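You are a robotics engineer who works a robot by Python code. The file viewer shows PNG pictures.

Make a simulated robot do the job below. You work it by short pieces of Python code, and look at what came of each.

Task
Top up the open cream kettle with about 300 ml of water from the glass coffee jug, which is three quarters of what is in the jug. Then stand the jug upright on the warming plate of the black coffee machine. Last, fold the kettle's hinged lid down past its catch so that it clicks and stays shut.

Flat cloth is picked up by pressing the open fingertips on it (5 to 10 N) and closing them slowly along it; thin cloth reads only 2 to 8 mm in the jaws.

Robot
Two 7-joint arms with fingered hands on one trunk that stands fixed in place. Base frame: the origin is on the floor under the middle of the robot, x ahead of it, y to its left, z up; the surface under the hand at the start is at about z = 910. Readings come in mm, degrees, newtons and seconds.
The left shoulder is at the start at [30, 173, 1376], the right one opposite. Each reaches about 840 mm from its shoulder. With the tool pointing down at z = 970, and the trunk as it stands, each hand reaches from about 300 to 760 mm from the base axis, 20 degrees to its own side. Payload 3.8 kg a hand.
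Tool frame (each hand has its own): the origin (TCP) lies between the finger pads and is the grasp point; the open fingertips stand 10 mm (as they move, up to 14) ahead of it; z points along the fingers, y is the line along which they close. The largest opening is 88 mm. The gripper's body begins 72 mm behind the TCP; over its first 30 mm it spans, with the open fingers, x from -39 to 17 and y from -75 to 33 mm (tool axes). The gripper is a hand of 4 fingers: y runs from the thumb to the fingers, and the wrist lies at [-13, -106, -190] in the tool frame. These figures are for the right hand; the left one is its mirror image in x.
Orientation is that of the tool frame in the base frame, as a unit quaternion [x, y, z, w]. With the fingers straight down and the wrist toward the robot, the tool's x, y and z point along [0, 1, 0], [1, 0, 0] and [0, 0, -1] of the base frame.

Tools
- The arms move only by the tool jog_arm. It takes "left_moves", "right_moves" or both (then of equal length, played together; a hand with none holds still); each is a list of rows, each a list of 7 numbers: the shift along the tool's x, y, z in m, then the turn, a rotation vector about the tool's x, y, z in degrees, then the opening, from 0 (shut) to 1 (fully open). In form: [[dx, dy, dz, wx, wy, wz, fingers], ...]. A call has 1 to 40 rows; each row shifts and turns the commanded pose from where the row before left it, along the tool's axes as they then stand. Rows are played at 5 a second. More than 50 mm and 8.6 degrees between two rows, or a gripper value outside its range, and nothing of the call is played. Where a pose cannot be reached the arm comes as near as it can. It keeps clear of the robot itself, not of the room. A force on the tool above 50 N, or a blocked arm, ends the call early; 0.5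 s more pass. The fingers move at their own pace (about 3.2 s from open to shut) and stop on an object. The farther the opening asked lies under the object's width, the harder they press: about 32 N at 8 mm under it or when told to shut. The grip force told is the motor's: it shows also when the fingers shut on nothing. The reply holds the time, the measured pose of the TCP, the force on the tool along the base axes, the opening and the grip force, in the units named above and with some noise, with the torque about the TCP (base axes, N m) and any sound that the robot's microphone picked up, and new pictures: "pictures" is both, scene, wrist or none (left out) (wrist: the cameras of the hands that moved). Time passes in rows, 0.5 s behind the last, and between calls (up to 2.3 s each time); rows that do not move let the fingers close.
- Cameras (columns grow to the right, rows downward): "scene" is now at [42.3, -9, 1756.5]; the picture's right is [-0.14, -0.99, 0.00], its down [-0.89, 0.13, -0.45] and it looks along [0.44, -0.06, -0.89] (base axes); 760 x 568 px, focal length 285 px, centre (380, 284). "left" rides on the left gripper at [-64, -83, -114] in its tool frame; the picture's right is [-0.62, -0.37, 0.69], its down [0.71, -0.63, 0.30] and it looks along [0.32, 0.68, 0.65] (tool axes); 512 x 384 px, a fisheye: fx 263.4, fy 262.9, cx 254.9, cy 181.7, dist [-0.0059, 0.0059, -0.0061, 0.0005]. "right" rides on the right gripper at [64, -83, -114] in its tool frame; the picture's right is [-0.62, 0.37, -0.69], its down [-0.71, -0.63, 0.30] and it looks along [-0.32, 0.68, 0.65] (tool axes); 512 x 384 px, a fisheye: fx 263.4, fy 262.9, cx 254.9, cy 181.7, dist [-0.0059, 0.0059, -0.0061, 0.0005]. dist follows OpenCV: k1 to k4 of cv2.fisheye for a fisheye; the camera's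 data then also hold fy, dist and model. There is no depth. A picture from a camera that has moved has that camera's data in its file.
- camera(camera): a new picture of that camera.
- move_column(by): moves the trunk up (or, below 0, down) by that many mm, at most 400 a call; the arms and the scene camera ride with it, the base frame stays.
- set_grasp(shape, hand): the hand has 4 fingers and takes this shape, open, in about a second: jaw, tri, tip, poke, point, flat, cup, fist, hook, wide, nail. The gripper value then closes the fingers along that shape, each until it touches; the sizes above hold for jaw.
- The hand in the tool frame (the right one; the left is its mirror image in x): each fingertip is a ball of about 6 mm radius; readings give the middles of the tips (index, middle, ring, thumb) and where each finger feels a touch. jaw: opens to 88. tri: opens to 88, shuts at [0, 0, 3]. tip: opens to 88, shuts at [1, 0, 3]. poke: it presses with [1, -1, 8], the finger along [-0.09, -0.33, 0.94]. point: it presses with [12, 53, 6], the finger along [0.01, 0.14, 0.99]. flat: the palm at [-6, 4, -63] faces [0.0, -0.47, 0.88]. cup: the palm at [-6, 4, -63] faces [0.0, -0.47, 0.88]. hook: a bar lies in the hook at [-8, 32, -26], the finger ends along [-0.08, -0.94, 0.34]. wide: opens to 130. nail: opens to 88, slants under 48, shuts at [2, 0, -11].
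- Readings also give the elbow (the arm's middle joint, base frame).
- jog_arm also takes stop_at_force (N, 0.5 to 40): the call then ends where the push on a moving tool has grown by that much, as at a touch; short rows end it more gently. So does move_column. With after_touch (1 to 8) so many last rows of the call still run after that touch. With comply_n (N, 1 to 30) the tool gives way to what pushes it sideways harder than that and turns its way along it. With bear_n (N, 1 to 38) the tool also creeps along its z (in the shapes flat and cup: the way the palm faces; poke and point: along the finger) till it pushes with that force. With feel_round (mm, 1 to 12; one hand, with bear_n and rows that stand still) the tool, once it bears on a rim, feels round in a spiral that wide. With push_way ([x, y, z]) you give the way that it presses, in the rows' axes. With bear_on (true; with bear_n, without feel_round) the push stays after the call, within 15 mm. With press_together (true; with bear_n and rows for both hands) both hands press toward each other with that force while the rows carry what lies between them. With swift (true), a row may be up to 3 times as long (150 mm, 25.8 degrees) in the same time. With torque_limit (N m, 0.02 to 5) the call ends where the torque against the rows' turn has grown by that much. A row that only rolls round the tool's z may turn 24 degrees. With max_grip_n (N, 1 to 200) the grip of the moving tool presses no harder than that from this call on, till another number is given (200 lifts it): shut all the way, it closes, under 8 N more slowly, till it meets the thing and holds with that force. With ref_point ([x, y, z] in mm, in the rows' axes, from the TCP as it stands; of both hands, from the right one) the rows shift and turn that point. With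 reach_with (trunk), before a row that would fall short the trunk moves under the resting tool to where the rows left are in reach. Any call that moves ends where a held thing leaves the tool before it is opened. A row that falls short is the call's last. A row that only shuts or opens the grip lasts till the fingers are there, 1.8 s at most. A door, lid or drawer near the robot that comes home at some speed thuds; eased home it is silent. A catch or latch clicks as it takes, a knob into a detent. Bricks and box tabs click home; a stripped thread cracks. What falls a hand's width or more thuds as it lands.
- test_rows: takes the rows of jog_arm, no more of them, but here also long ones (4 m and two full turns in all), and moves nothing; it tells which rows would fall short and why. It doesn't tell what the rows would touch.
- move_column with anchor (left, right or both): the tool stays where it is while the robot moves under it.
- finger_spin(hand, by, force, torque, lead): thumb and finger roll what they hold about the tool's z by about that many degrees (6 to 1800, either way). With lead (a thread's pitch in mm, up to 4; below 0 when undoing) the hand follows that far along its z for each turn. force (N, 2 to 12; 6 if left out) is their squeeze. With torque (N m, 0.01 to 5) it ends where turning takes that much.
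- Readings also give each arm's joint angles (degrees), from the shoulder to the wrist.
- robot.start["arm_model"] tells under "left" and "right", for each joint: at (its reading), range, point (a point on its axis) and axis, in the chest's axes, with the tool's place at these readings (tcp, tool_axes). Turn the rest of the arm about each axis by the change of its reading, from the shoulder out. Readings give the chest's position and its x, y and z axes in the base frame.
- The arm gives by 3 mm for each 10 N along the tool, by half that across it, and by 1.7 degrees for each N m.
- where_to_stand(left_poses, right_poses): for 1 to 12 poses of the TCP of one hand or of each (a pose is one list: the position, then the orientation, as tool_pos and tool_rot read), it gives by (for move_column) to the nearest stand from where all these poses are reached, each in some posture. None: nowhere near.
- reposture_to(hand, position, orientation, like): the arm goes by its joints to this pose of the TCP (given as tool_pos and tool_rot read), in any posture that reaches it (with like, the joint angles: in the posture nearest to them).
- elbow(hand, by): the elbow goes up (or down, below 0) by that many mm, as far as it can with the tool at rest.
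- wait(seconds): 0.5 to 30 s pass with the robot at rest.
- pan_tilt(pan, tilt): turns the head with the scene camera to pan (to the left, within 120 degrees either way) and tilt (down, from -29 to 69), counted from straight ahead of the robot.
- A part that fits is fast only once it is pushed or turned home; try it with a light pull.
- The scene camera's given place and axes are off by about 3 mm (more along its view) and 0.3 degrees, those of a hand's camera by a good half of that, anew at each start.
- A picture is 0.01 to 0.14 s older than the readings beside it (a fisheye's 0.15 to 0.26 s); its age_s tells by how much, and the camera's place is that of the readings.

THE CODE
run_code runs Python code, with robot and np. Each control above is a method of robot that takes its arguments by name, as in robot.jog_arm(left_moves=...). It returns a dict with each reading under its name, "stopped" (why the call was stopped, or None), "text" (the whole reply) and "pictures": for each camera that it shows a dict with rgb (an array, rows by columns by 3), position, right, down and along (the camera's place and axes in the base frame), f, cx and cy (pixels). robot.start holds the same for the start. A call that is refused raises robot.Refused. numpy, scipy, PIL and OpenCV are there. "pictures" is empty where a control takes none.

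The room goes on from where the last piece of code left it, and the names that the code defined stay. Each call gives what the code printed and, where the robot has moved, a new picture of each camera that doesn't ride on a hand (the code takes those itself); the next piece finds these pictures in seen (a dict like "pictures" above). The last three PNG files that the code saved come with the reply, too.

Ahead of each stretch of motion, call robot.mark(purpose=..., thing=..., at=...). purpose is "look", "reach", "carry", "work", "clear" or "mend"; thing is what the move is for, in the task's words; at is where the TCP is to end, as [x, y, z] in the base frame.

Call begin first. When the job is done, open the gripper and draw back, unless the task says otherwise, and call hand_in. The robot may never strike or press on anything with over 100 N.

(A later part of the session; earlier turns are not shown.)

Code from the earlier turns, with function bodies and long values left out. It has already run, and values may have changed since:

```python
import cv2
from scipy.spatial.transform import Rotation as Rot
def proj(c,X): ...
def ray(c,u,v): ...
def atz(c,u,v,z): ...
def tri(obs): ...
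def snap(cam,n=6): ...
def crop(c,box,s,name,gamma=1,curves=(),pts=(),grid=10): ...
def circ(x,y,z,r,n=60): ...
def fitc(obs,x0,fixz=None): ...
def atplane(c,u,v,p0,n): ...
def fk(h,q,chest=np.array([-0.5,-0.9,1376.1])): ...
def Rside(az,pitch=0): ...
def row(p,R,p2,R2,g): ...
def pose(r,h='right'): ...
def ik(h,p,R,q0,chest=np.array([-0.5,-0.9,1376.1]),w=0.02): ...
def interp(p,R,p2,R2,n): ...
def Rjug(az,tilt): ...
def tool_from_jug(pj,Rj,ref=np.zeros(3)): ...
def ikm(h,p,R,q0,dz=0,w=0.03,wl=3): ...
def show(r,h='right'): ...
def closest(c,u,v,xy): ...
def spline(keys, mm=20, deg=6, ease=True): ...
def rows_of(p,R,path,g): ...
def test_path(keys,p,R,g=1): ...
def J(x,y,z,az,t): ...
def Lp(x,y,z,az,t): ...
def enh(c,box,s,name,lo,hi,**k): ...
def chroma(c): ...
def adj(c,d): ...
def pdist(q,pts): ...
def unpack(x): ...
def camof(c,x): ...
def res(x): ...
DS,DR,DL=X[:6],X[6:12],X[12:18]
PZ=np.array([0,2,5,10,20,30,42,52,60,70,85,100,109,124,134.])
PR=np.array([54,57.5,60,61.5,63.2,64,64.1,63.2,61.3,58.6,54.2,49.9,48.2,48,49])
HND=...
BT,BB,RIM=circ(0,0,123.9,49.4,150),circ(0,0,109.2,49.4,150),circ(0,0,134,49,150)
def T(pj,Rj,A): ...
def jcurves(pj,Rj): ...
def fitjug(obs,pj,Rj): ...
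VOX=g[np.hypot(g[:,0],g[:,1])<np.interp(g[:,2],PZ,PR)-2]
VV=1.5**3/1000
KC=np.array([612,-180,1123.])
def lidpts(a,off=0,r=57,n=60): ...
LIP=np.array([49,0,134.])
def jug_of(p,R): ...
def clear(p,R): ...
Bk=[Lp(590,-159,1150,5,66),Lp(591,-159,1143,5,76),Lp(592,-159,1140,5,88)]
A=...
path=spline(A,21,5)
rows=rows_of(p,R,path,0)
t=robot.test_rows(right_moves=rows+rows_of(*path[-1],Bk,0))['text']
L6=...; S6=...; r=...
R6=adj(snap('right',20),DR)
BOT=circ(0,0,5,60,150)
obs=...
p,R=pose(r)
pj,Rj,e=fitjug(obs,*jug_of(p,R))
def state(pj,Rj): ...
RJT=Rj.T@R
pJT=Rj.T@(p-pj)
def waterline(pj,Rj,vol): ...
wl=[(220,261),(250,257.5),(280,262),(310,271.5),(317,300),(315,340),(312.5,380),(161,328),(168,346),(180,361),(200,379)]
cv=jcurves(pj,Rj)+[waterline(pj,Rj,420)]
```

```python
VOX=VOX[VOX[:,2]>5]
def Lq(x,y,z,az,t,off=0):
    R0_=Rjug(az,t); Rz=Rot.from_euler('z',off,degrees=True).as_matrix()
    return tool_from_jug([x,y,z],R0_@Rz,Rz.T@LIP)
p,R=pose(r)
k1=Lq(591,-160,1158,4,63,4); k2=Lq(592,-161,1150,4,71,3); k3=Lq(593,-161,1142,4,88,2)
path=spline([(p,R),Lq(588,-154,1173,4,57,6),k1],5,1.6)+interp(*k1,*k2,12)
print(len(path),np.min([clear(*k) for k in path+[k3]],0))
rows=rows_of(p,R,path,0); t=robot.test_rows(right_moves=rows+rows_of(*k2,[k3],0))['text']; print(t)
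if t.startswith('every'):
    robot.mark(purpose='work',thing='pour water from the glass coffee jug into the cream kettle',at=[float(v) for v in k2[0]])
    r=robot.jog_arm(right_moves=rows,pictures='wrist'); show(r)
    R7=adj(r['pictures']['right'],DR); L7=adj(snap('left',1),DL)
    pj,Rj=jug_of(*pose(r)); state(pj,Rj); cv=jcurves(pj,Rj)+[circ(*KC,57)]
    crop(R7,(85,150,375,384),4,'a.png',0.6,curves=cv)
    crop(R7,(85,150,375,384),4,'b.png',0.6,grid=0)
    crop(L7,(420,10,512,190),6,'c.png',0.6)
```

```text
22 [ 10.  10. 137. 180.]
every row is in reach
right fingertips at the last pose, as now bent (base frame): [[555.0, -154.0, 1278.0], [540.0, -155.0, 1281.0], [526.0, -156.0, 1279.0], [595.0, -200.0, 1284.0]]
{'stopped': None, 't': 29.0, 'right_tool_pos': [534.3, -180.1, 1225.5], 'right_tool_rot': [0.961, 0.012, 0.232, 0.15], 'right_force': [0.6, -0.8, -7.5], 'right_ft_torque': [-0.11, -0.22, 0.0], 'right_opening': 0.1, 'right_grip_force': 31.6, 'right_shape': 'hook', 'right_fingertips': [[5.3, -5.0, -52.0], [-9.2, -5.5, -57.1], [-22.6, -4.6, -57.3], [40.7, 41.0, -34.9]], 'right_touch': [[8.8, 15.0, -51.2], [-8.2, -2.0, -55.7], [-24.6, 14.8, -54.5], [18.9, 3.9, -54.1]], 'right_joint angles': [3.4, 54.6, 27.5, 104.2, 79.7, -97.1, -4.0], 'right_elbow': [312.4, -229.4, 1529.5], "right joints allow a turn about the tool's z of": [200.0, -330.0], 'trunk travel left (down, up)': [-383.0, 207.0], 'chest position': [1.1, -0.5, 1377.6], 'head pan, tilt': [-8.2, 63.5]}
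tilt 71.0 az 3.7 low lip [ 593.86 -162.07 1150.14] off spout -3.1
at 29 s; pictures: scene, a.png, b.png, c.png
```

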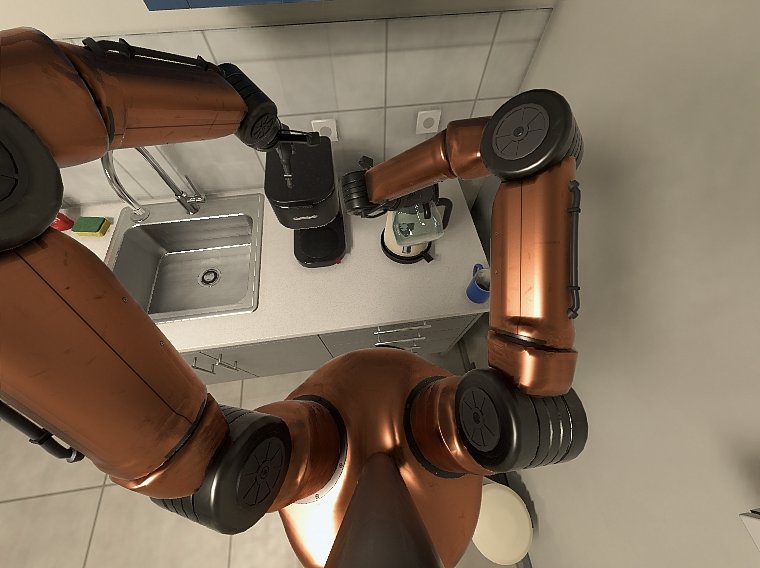

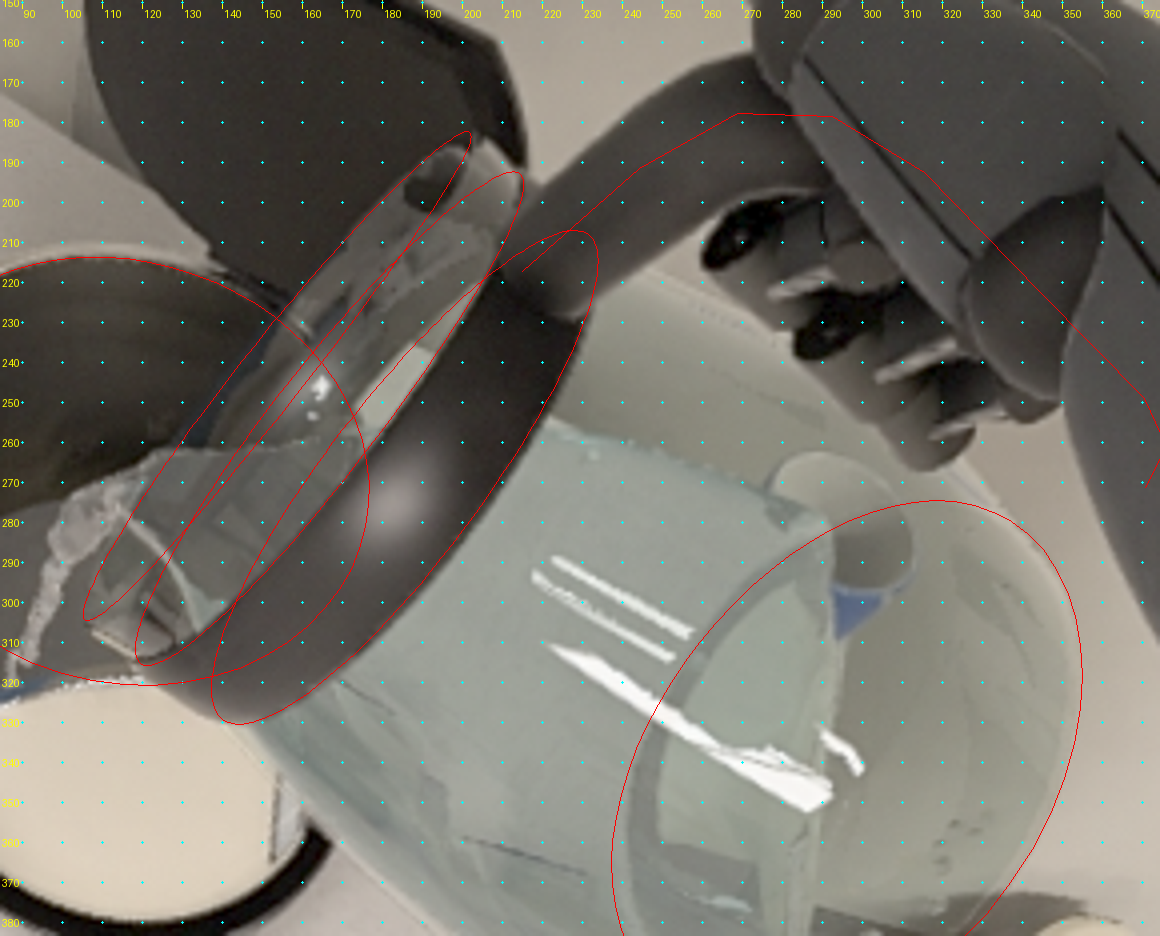

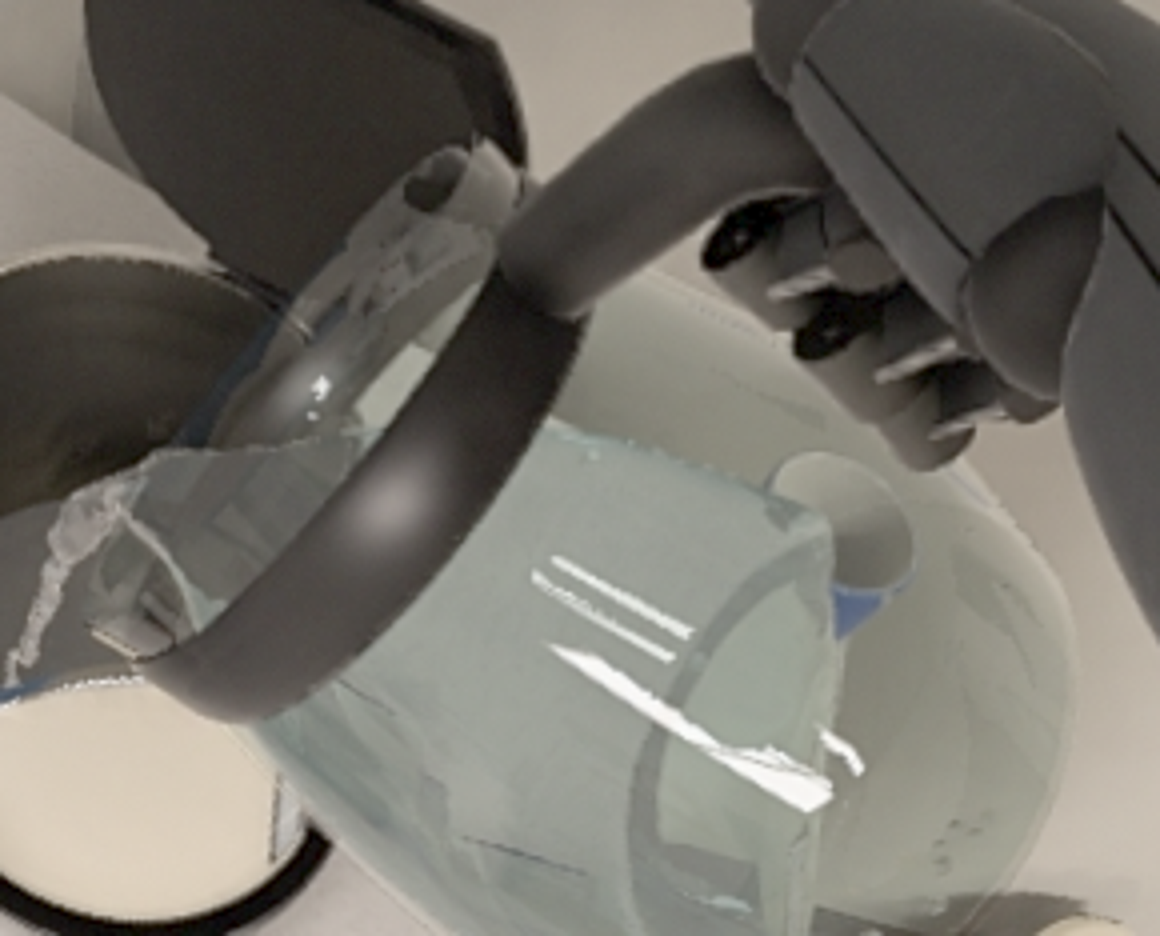

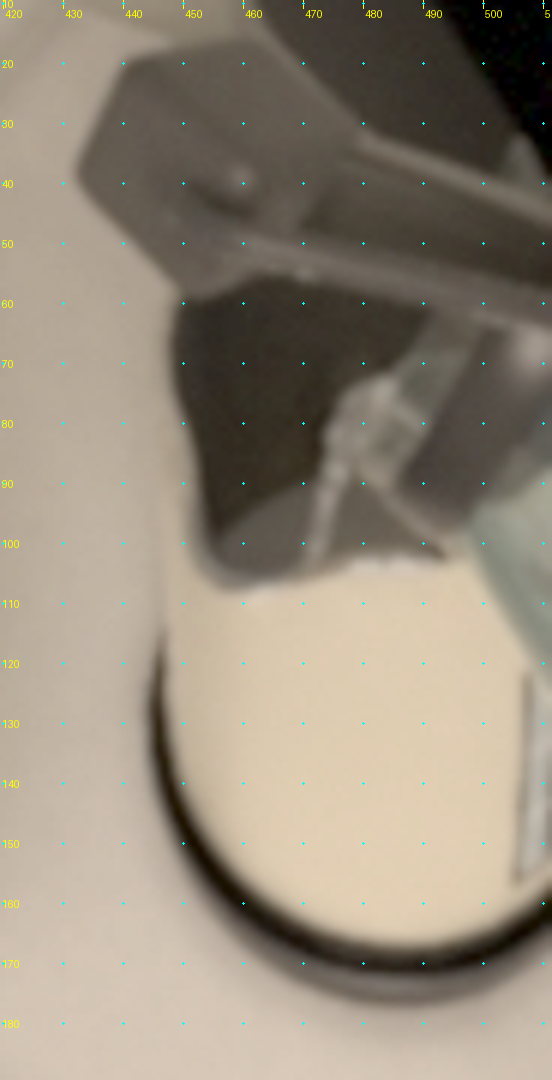

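```python
k4=Lq(594,-161,1144,4,81,3)
p,R=pose(r); path=interp(p,R,*k4,20); print(np.min([clear(*k) for k in path],0))
robot.mark(purpose='work',thing='pour water from the glass coffee jug into the cream kettle',at=[float(v) for v in k4[0]])
r=robot.jog_arm(right_moves=rows_of(p,R,path,0)); show(r)
for s_ in (1,1,1.5):
    r=robot.wait(seconds=s_); print(r['t'],r['right_mean force'],'poured',round((7.68+r['right_mean force'][2])/9.81*1000))
R8=adj(snap('right',3),DR)
pj,Rj=jug_of(*pose(r)); state(pj,Rj)
cv=[T(pj,Rj,BB),waterline(pj,Rj,100),waterline(pj,Rj,150),waterline(pj,Rj,200)]
crop(R8,(65,170,365,384),4,'a.png',0.6,curves=cv)
crop(chroma(R8),(65,170,365,384),4,'b.png')
```

```text
[ 10.   9. 151. 189.]
{'stopped': None, 't': 34.5, 'right_tool_pos': [546.6, -177.5, 1229.2], 'right_tool_rot': [0.976, 0.029, 0.15, 0.154], 'right_force': [0.9, 0.6, -6.4], 'right_ft_torque': [-0.04, -0.22, 0.01], 'right_opening': 0.1, 'right_grip_force': 31.3, 'right_shape': 'hook', 'right_fingertips': [[5.3, -5.0, -52.0], [-9.2, -5.5, -57.1], [-22.6, -4.6, -57.3], [40.7, 41.0, -34.9]], 'right_touch': [[7.7, 14.7, -51.4], [-8.9, -2.0, -56.2], [-24.7, 14.9, -55.7], [18.8, 3.6, -55.2]], 'right_joint angles': [2.3, 56.2, 27.7, 95.2, 84.4, -97.6, -18.8], 'right_elbow': [315.2, -226.7, 1522.5], "right joints allow a turn about the tool's z of": [210.0, -310.0], 'trunk travel left (down, up)': [-383.0, 207.0], 'chest position': [1.0, -0.5, 1377.6], 'head pan, tilt': [-8.2, 63.5]}
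35.5 [-0.08, 0.07, -6.01] poured 170
36.6 [0.02, 0.04, -5.77] poured 195
38.2 [-0.06, -0.14, -5.75] poured 197
tilt 80.9 az 4.1 low lip [ 592.22 -160.28 1144.25] off spout -3.1
at 39 s; pictures: scene, a.png, b.png
```

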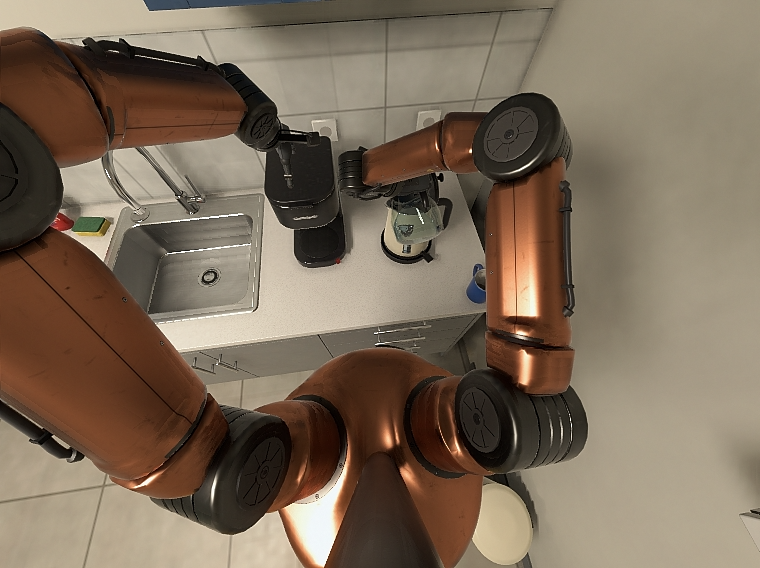

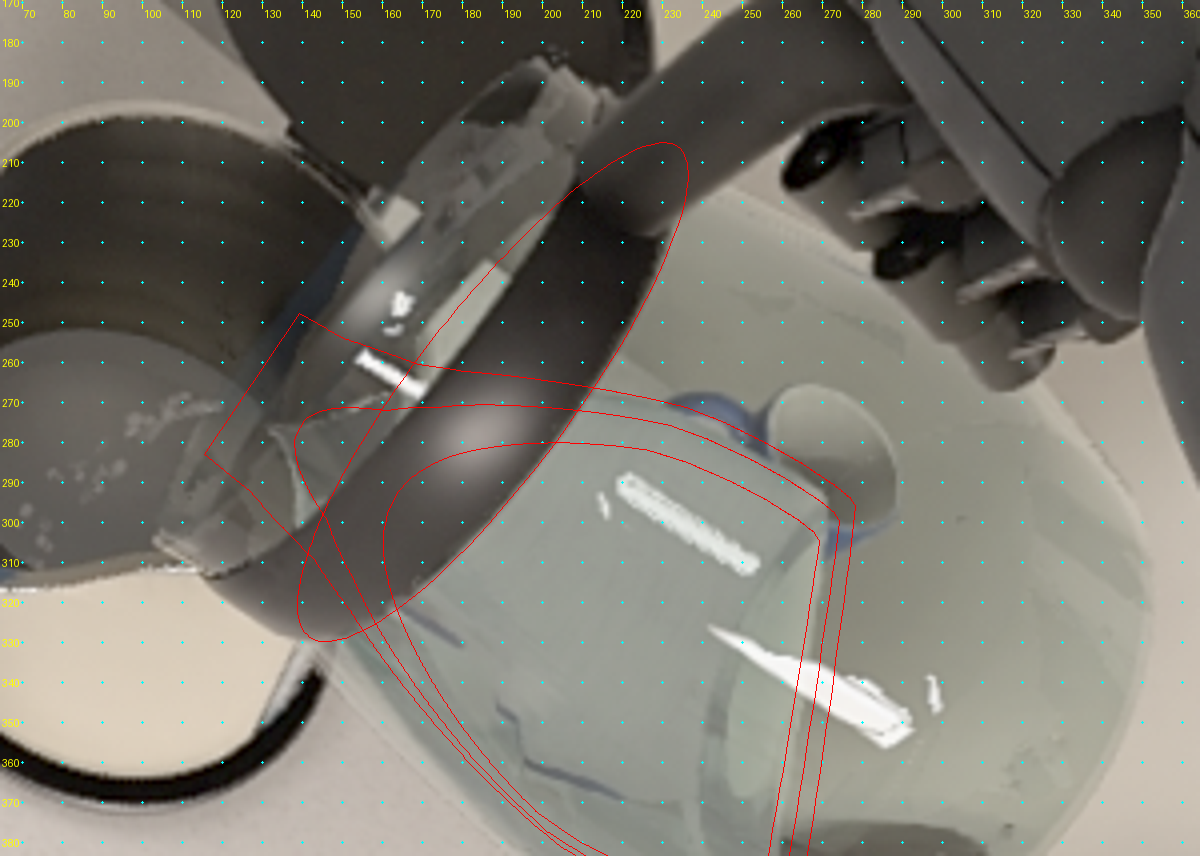

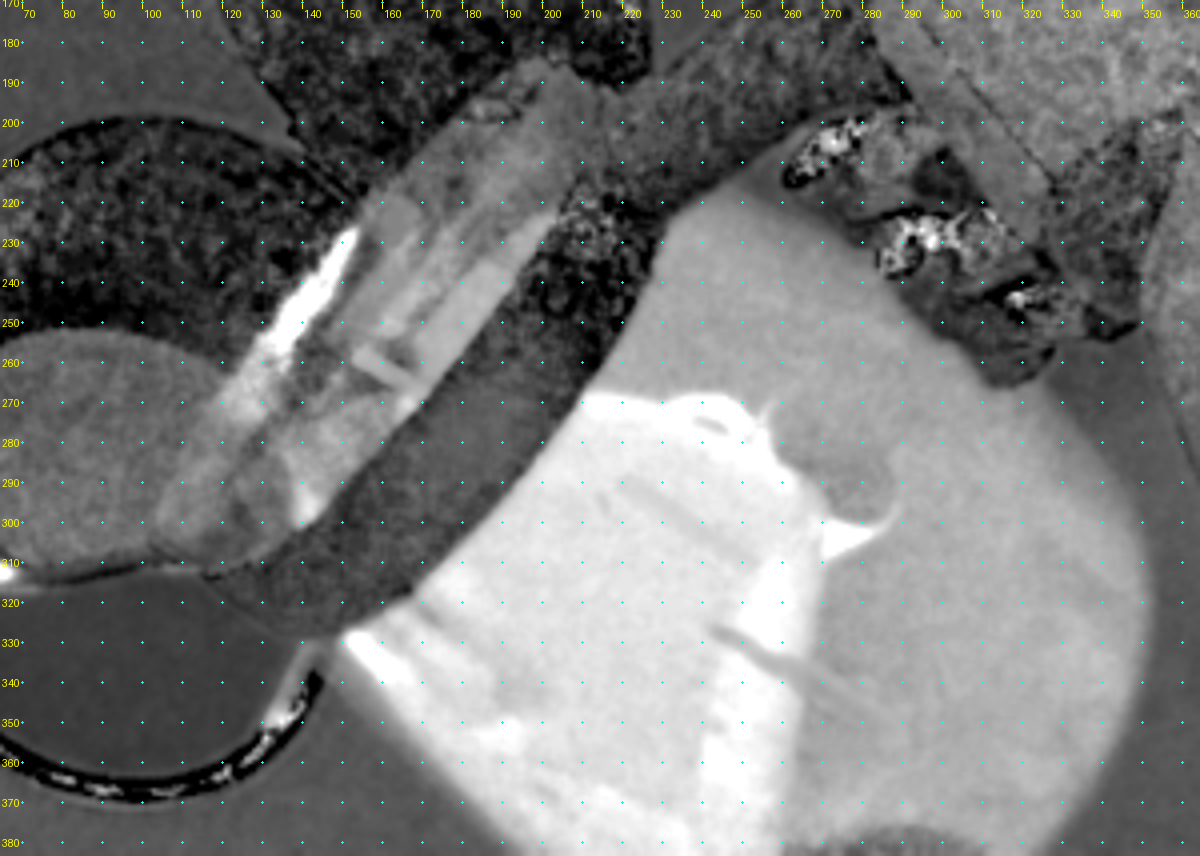

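```python
R8=adj(snap('right',16),DR); S8=adj(snap('scene',6),DS)
crop(R8,(95,175,255,345),7,'a.png',0.5)
def chroma2(c,k=3,o=0.15):
    a=cv2.GaussianBlur(c['rgb'].astype(float),(0,0),0.6); g=np.log((a[...,1]+5)/(a[...,0]+5)); m=np.median(g)
    d=dict(c); d['rgb']=np.repeat((np.clip((g-m)*k+o,0,1)*255).astype(np.uint8)[...,None],3,2); return d
enh(R8,(135,240,365,384),6,'b.png',60,170)
crop(S8,(375,175,455,255),12,'c.png',0.7,grid=5)
```

```text
at 44 s; pictures: a.png, b.png, c.png
```

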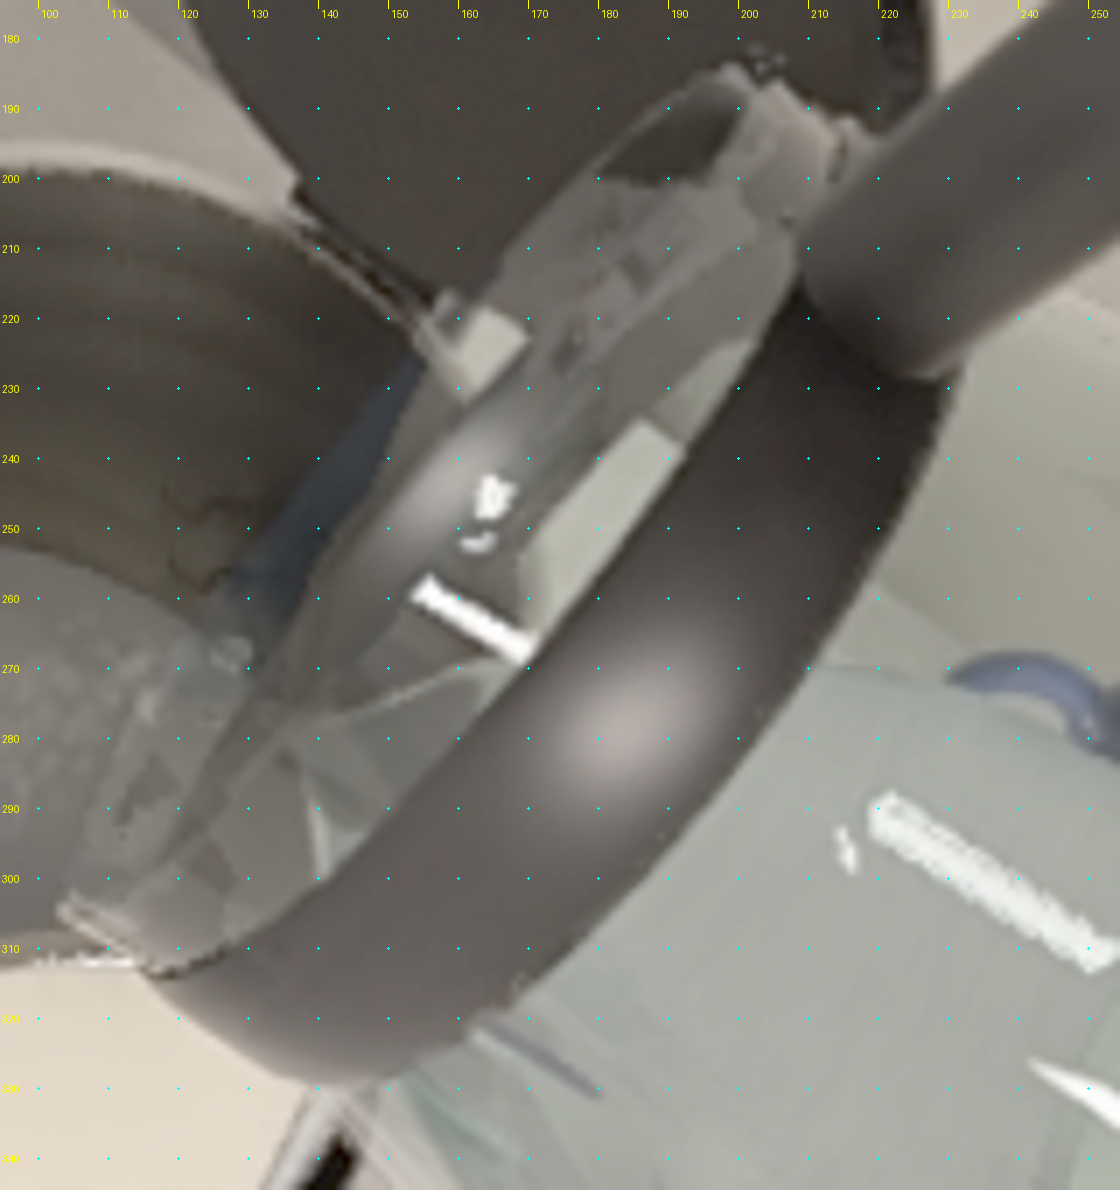

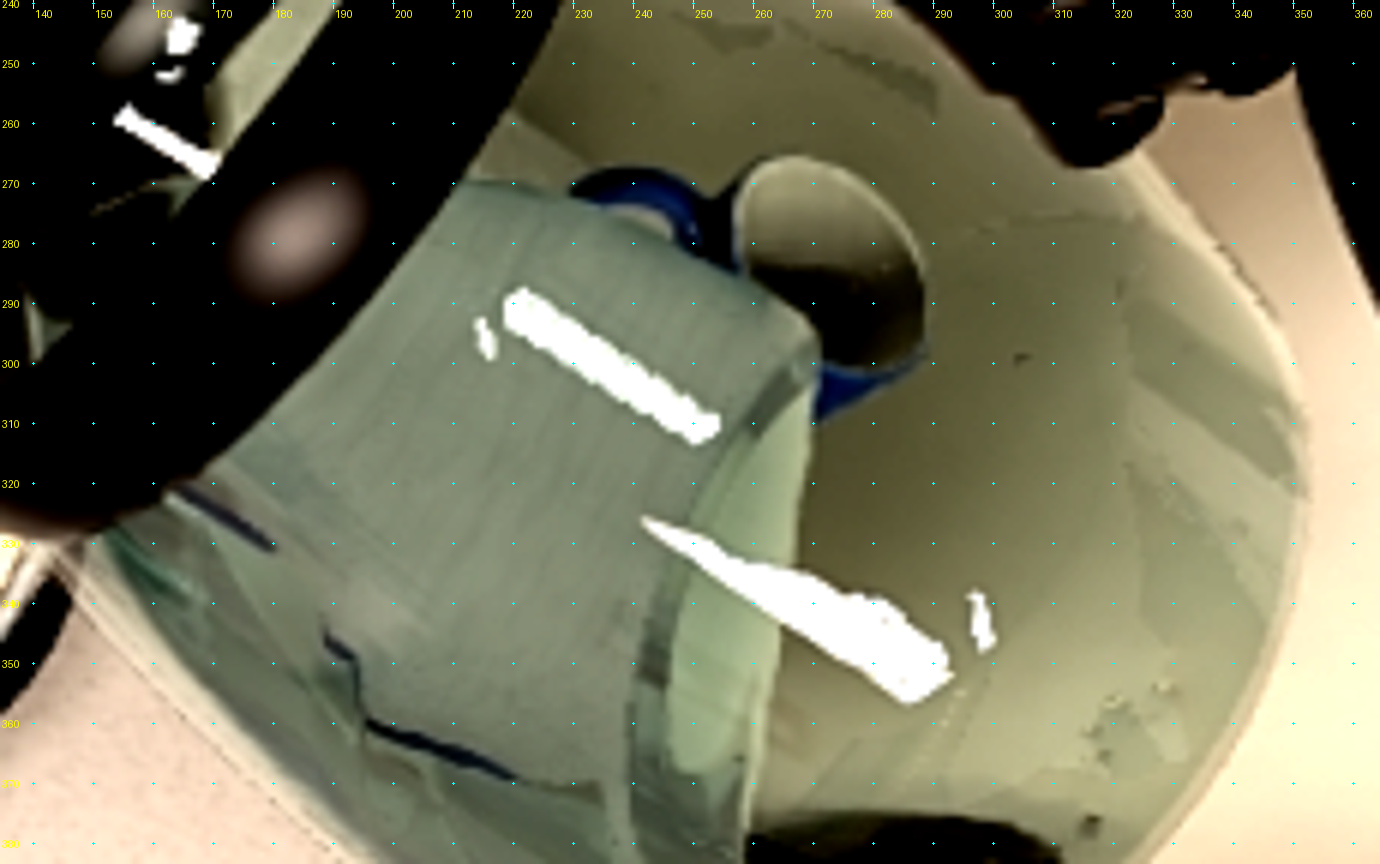

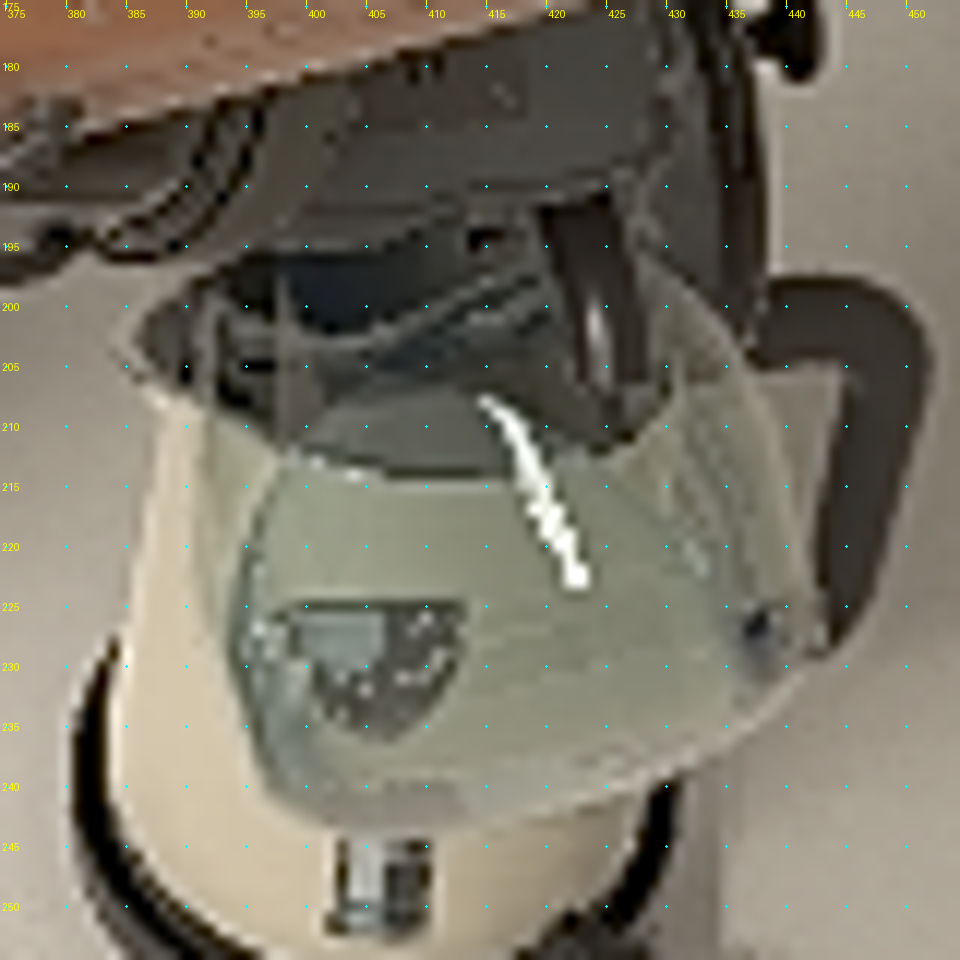

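```python
r=robot.wait(seconds=3); print(r['t'],r['right_mean force'],'poured',round((7.68+r['right_mean force'][2])/9.81*1000))
obs=[(R8,BT,[(118,314),(128,310),(140,301),(160,279.5),(180,255.5),(200,228),(208,215)],1),
(R8,BB,[(143,329.5),(160,323),(175,311),(190,296),(210,270),(220,254),(231,230)],1),
(R8,RIM,[(103,304),(133,251),(163,217),(180,197),(190,188.5)],0.3),
(R8,HND,[(218,216),(240,196.5)],0.5),
(R8,BOT,[(352.5,315),(349,340),(340,362),(328,380)],0.5),
(S8,HND,[(422.5,193),(425,204)],1),(S8,BOT,[(397,241),(442,229)],0.5)]
p,R=pose(r); pj,Rj,e=fitjug(obs,*jug_of(p,R)); print(e); state(pj,Rj)
wl8=[(213,269.5),(230,273),(250,282),(265,290),(270,310),(264.5,345),(259,376),(160,270.5),(150,274)]
for v in (140,150,160,170,180,190,200): print(v,pdist(proj(R8,waterline(pj,Rj,v)),wl8))
for t in range(78,92,1):
    u=Rjug(0,t)[2]; print(t,[round((VOX@u<np.array([rl,0,134])@u).sum()*VV) for rl in(45,46,47,48,49)],end=' | ')
cv=jcurves(pj,Rj)+[waterline(pj,Rj,170)]
crop(R8,(85,170,365,384),4,'a.png',0.6,curves=cv)
crop(S8,(375,175,455,255),12,'c.png',0.7,grid=5,curves=cv)
```

```text
49.6 [0.06, 0.02, -5.72] poured 200
[-0.51 -0.5  -0.09 -0.87 -0.79 -0.46 -0.34 -0.21  0.71  0.76  1.02  0.7   0.49 -0.22  0.38 -0.47 -0.77 -0.2  -0.28  0.31 -0.37 -0.15 -0.56 -0.44  0.04  0.03
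  0.04  0.03  0.15]
tilt 79.0 az 4.1 low lip [ 595.74 -159.12 1145.23] off spout -2.5
140 [5.64 5.2  4.44 4.96 1.94 2.05 1.89 8.13 9.31]
150 [4.27 3.87 3.17 3.73 1.1  1.12 0.89 5.1  5.74]
160 [ 2.92  2.57  1.93  2.52  0.25  0.19 -0.11  2.17  0.86]
170 [ 1.65  1.34  0.76  1.39 -0.56 -0.71 -1.08 -0.55 -3.84]
180 [ 0.45  0.19 -0.32  0.32 -1.34 -1.57 -2.   -3.03 -7.64]
190 [ -0.7   -0.84  -1.36  -0.71  -2.1   -2.4   -2.91  -5.44 -10.86]
200 [ -1.77  -1.8   -2.32  -1.66  -2.81  -3.2   -3.76  -7.76 -13.59]
78 [223, 212, 201, 191, 182] | 79 [207, 197, 187, 177, 167] | 80 [192, 182, 172, 163, 153] | 81 [178, 168, 158, 149, 140] | 82 [164, 154, 145, 135, 127] | 83 [150, 141, 131, 123, 114] | 84 [137, 128, 119, 110, 102] | 85 [124, 115, 106, 98, 90] | 86 [111, 102, 94, 86, 79] | 87 [99, 91, 83, 75, 68] | 88 [87, 79, 72, 65, 58] | 89 [76, 68, 61, 55, 49] | 90 [65, 58, 51, 45, 40] | 91 [55, 48, 42, 37, 31] |
at 50 s; pictures: scene, a.png, c.png
```

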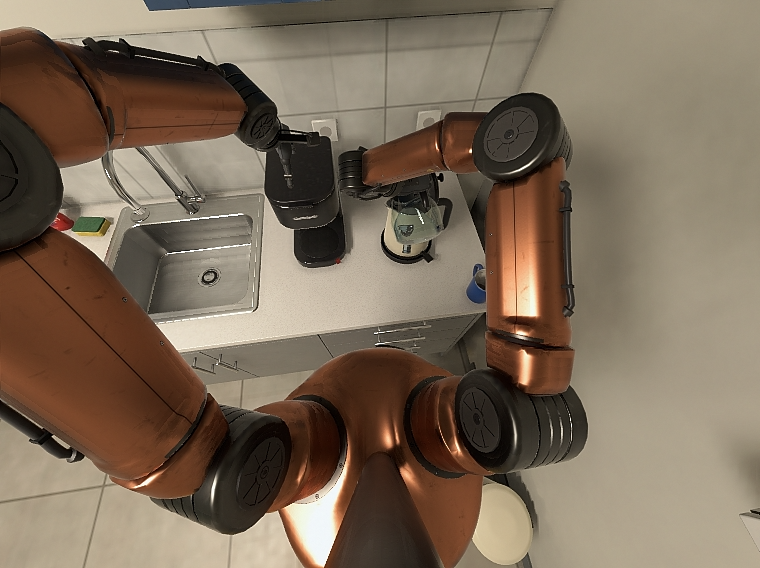

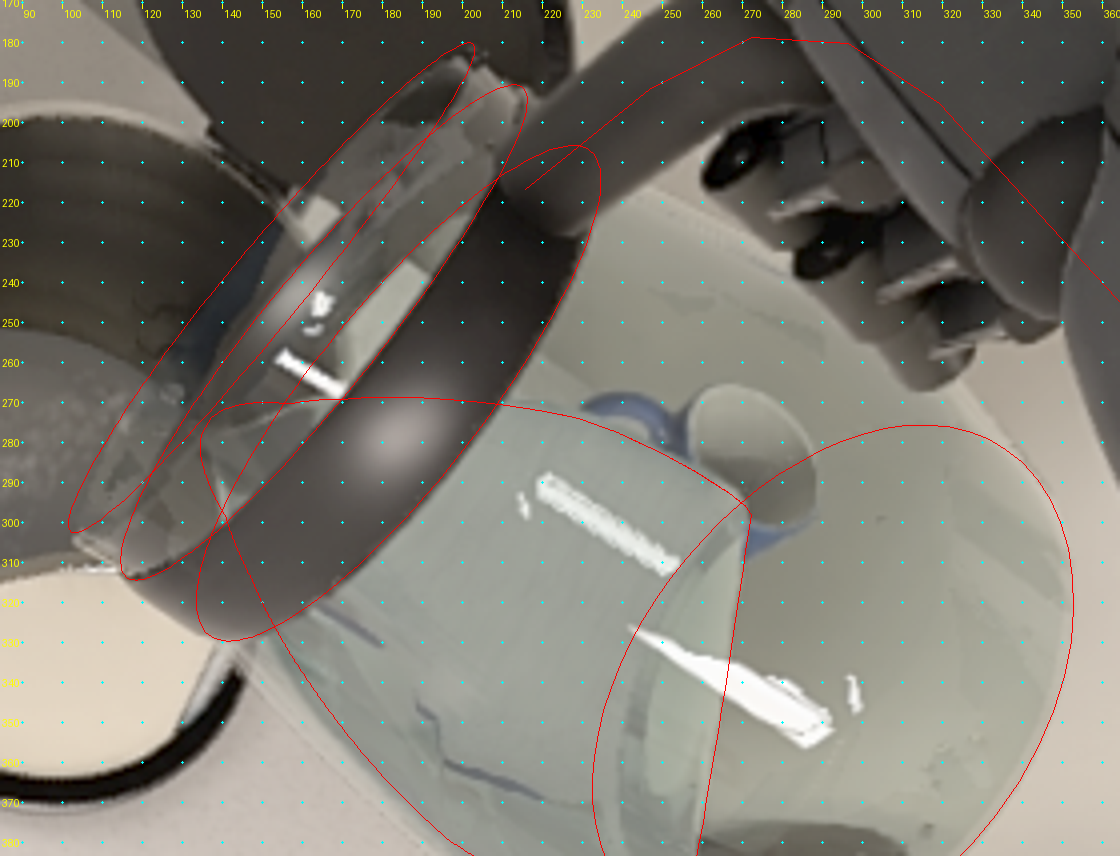

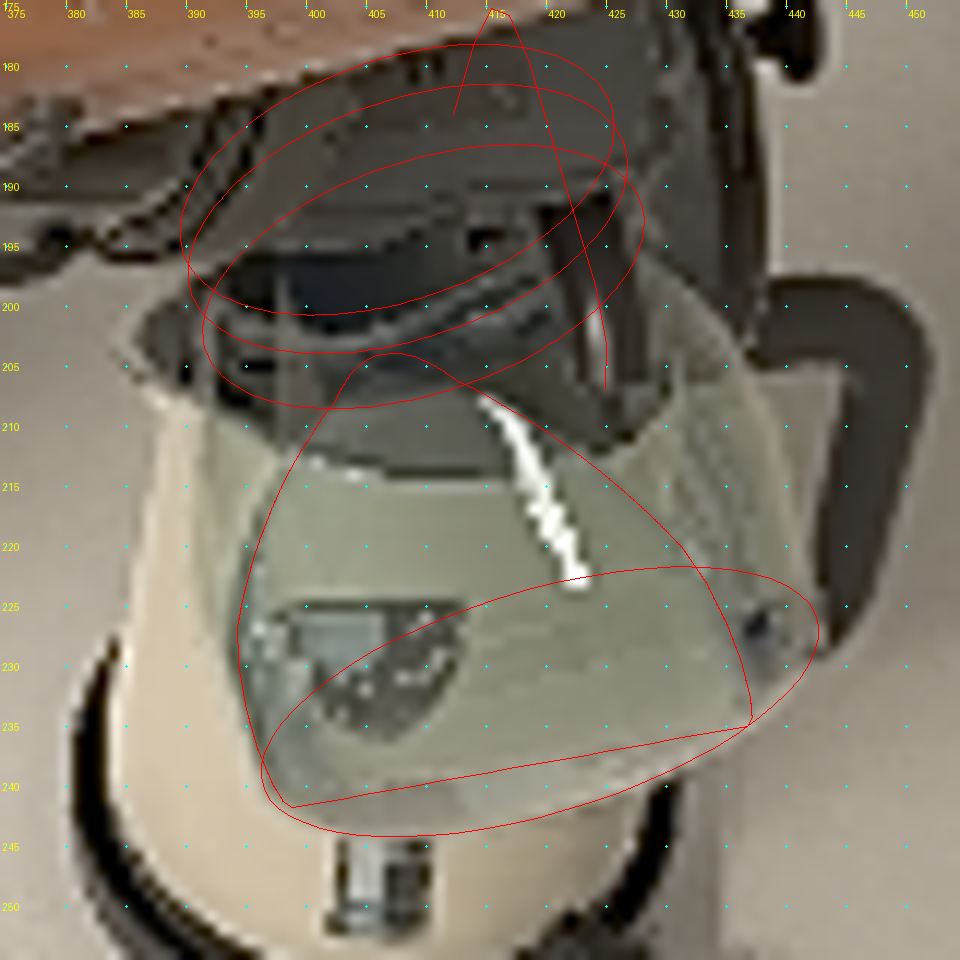

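```python
RJT6,pJT6=RJT,pJT
RJT=Rj.T@R; pJT=Rj.T@(p-pj)
k5=Lq(596,-159,1142,4,86.2,2.5)
path=interp(p,R,*k5,12); print(np.min([clear(*k) for k in path],0))
robot.mark(purpose='work',thing='pour water from the glass coffee jug into the cream kettle',at=[float(v) for v in k5[0]])
r=robot.jog_arm(right_moves=rows_of(p,R,path,0)); show(r)
for s_ in (1,1,1,2.5):
    r=robot.wait(seconds=s_); pv=(7.68+r['right_mean force'][2])/9.81*1000; print(r['t'],r['right_mean force'],'poured',round(pv))
R9=adj(snap('right',4),DR)
pj,Rj=jug_of(*pose(r)); state(pj,Rj)
cv=[T(pj,Rj,BB),T(pj,Rj,BOT),waterline(pj,Rj,70),waterline(pj,Rj,100),waterline(pj,Rj,130)]
crop(R9,(85,190,365,384),5,'a.png',0.6,curves=cv)
enh(R9,(135,240,365,384),6,'b.png',60,170)
crop(R9,(95,175,255,345),7,'c.png',0.5)
```

```text
[ 12.  11. 147. 200.]
{'stopped': None, 't': 52.2, 'right_tool_pos': [557.2, -176.2, 1230.9], 'right_tool_rot': [0.983, 0.04, 0.088, 0.157], 'right_force': [-0.4, 0.0, -5.7], 'right_ft_torque': [-0.05, -0.22, 0.0], 'right_opening': 0.1, 'right_grip_force': 31.9, 'right_shape': 'hook', 'right_fingertips': [[5.3, -5.0, -52.0], [-9.2, -5.5, -57.1], [-22.6, -4.6, -57.3], [40.7, 41.0, -34.9]], 'right_touch': [[8.7, 14.4, -51.3], [-9.0, -2.3, -57.2], [-23.3, 15.3, -55.2], [18.5, 3.9, -55.1]], 'right_joint angles': [1.1, 58.6, 27.4, 87.2, 87.1, -99.1, -29.6], 'right_elbow': [319.4, -212.5, 1511.1], "right joints allow a turn about the tool's z of": [230.0, -120.0], 'trunk travel left (down, up)': [-383.0, 207.0], 'chest position': [0.9, -0.5, 1377.6], 'head pan, tilt': [-8.2, 63.5]}
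53.3 [0.14, 0.09, -5.18] poured 255
54.4 [0.02, 0.2, -5.15] poured 258
55.5 [0.03, 0.06, -4.97] poured 276
58.1 [-0.05, 0.01, -4.96] poured 277
tilt 86.2 az 4.1 low lip [ 595.59 -158.62 1141.67] off spout -2.3
at 59 s; pictures: scene, a.png, b.png, c.png
```

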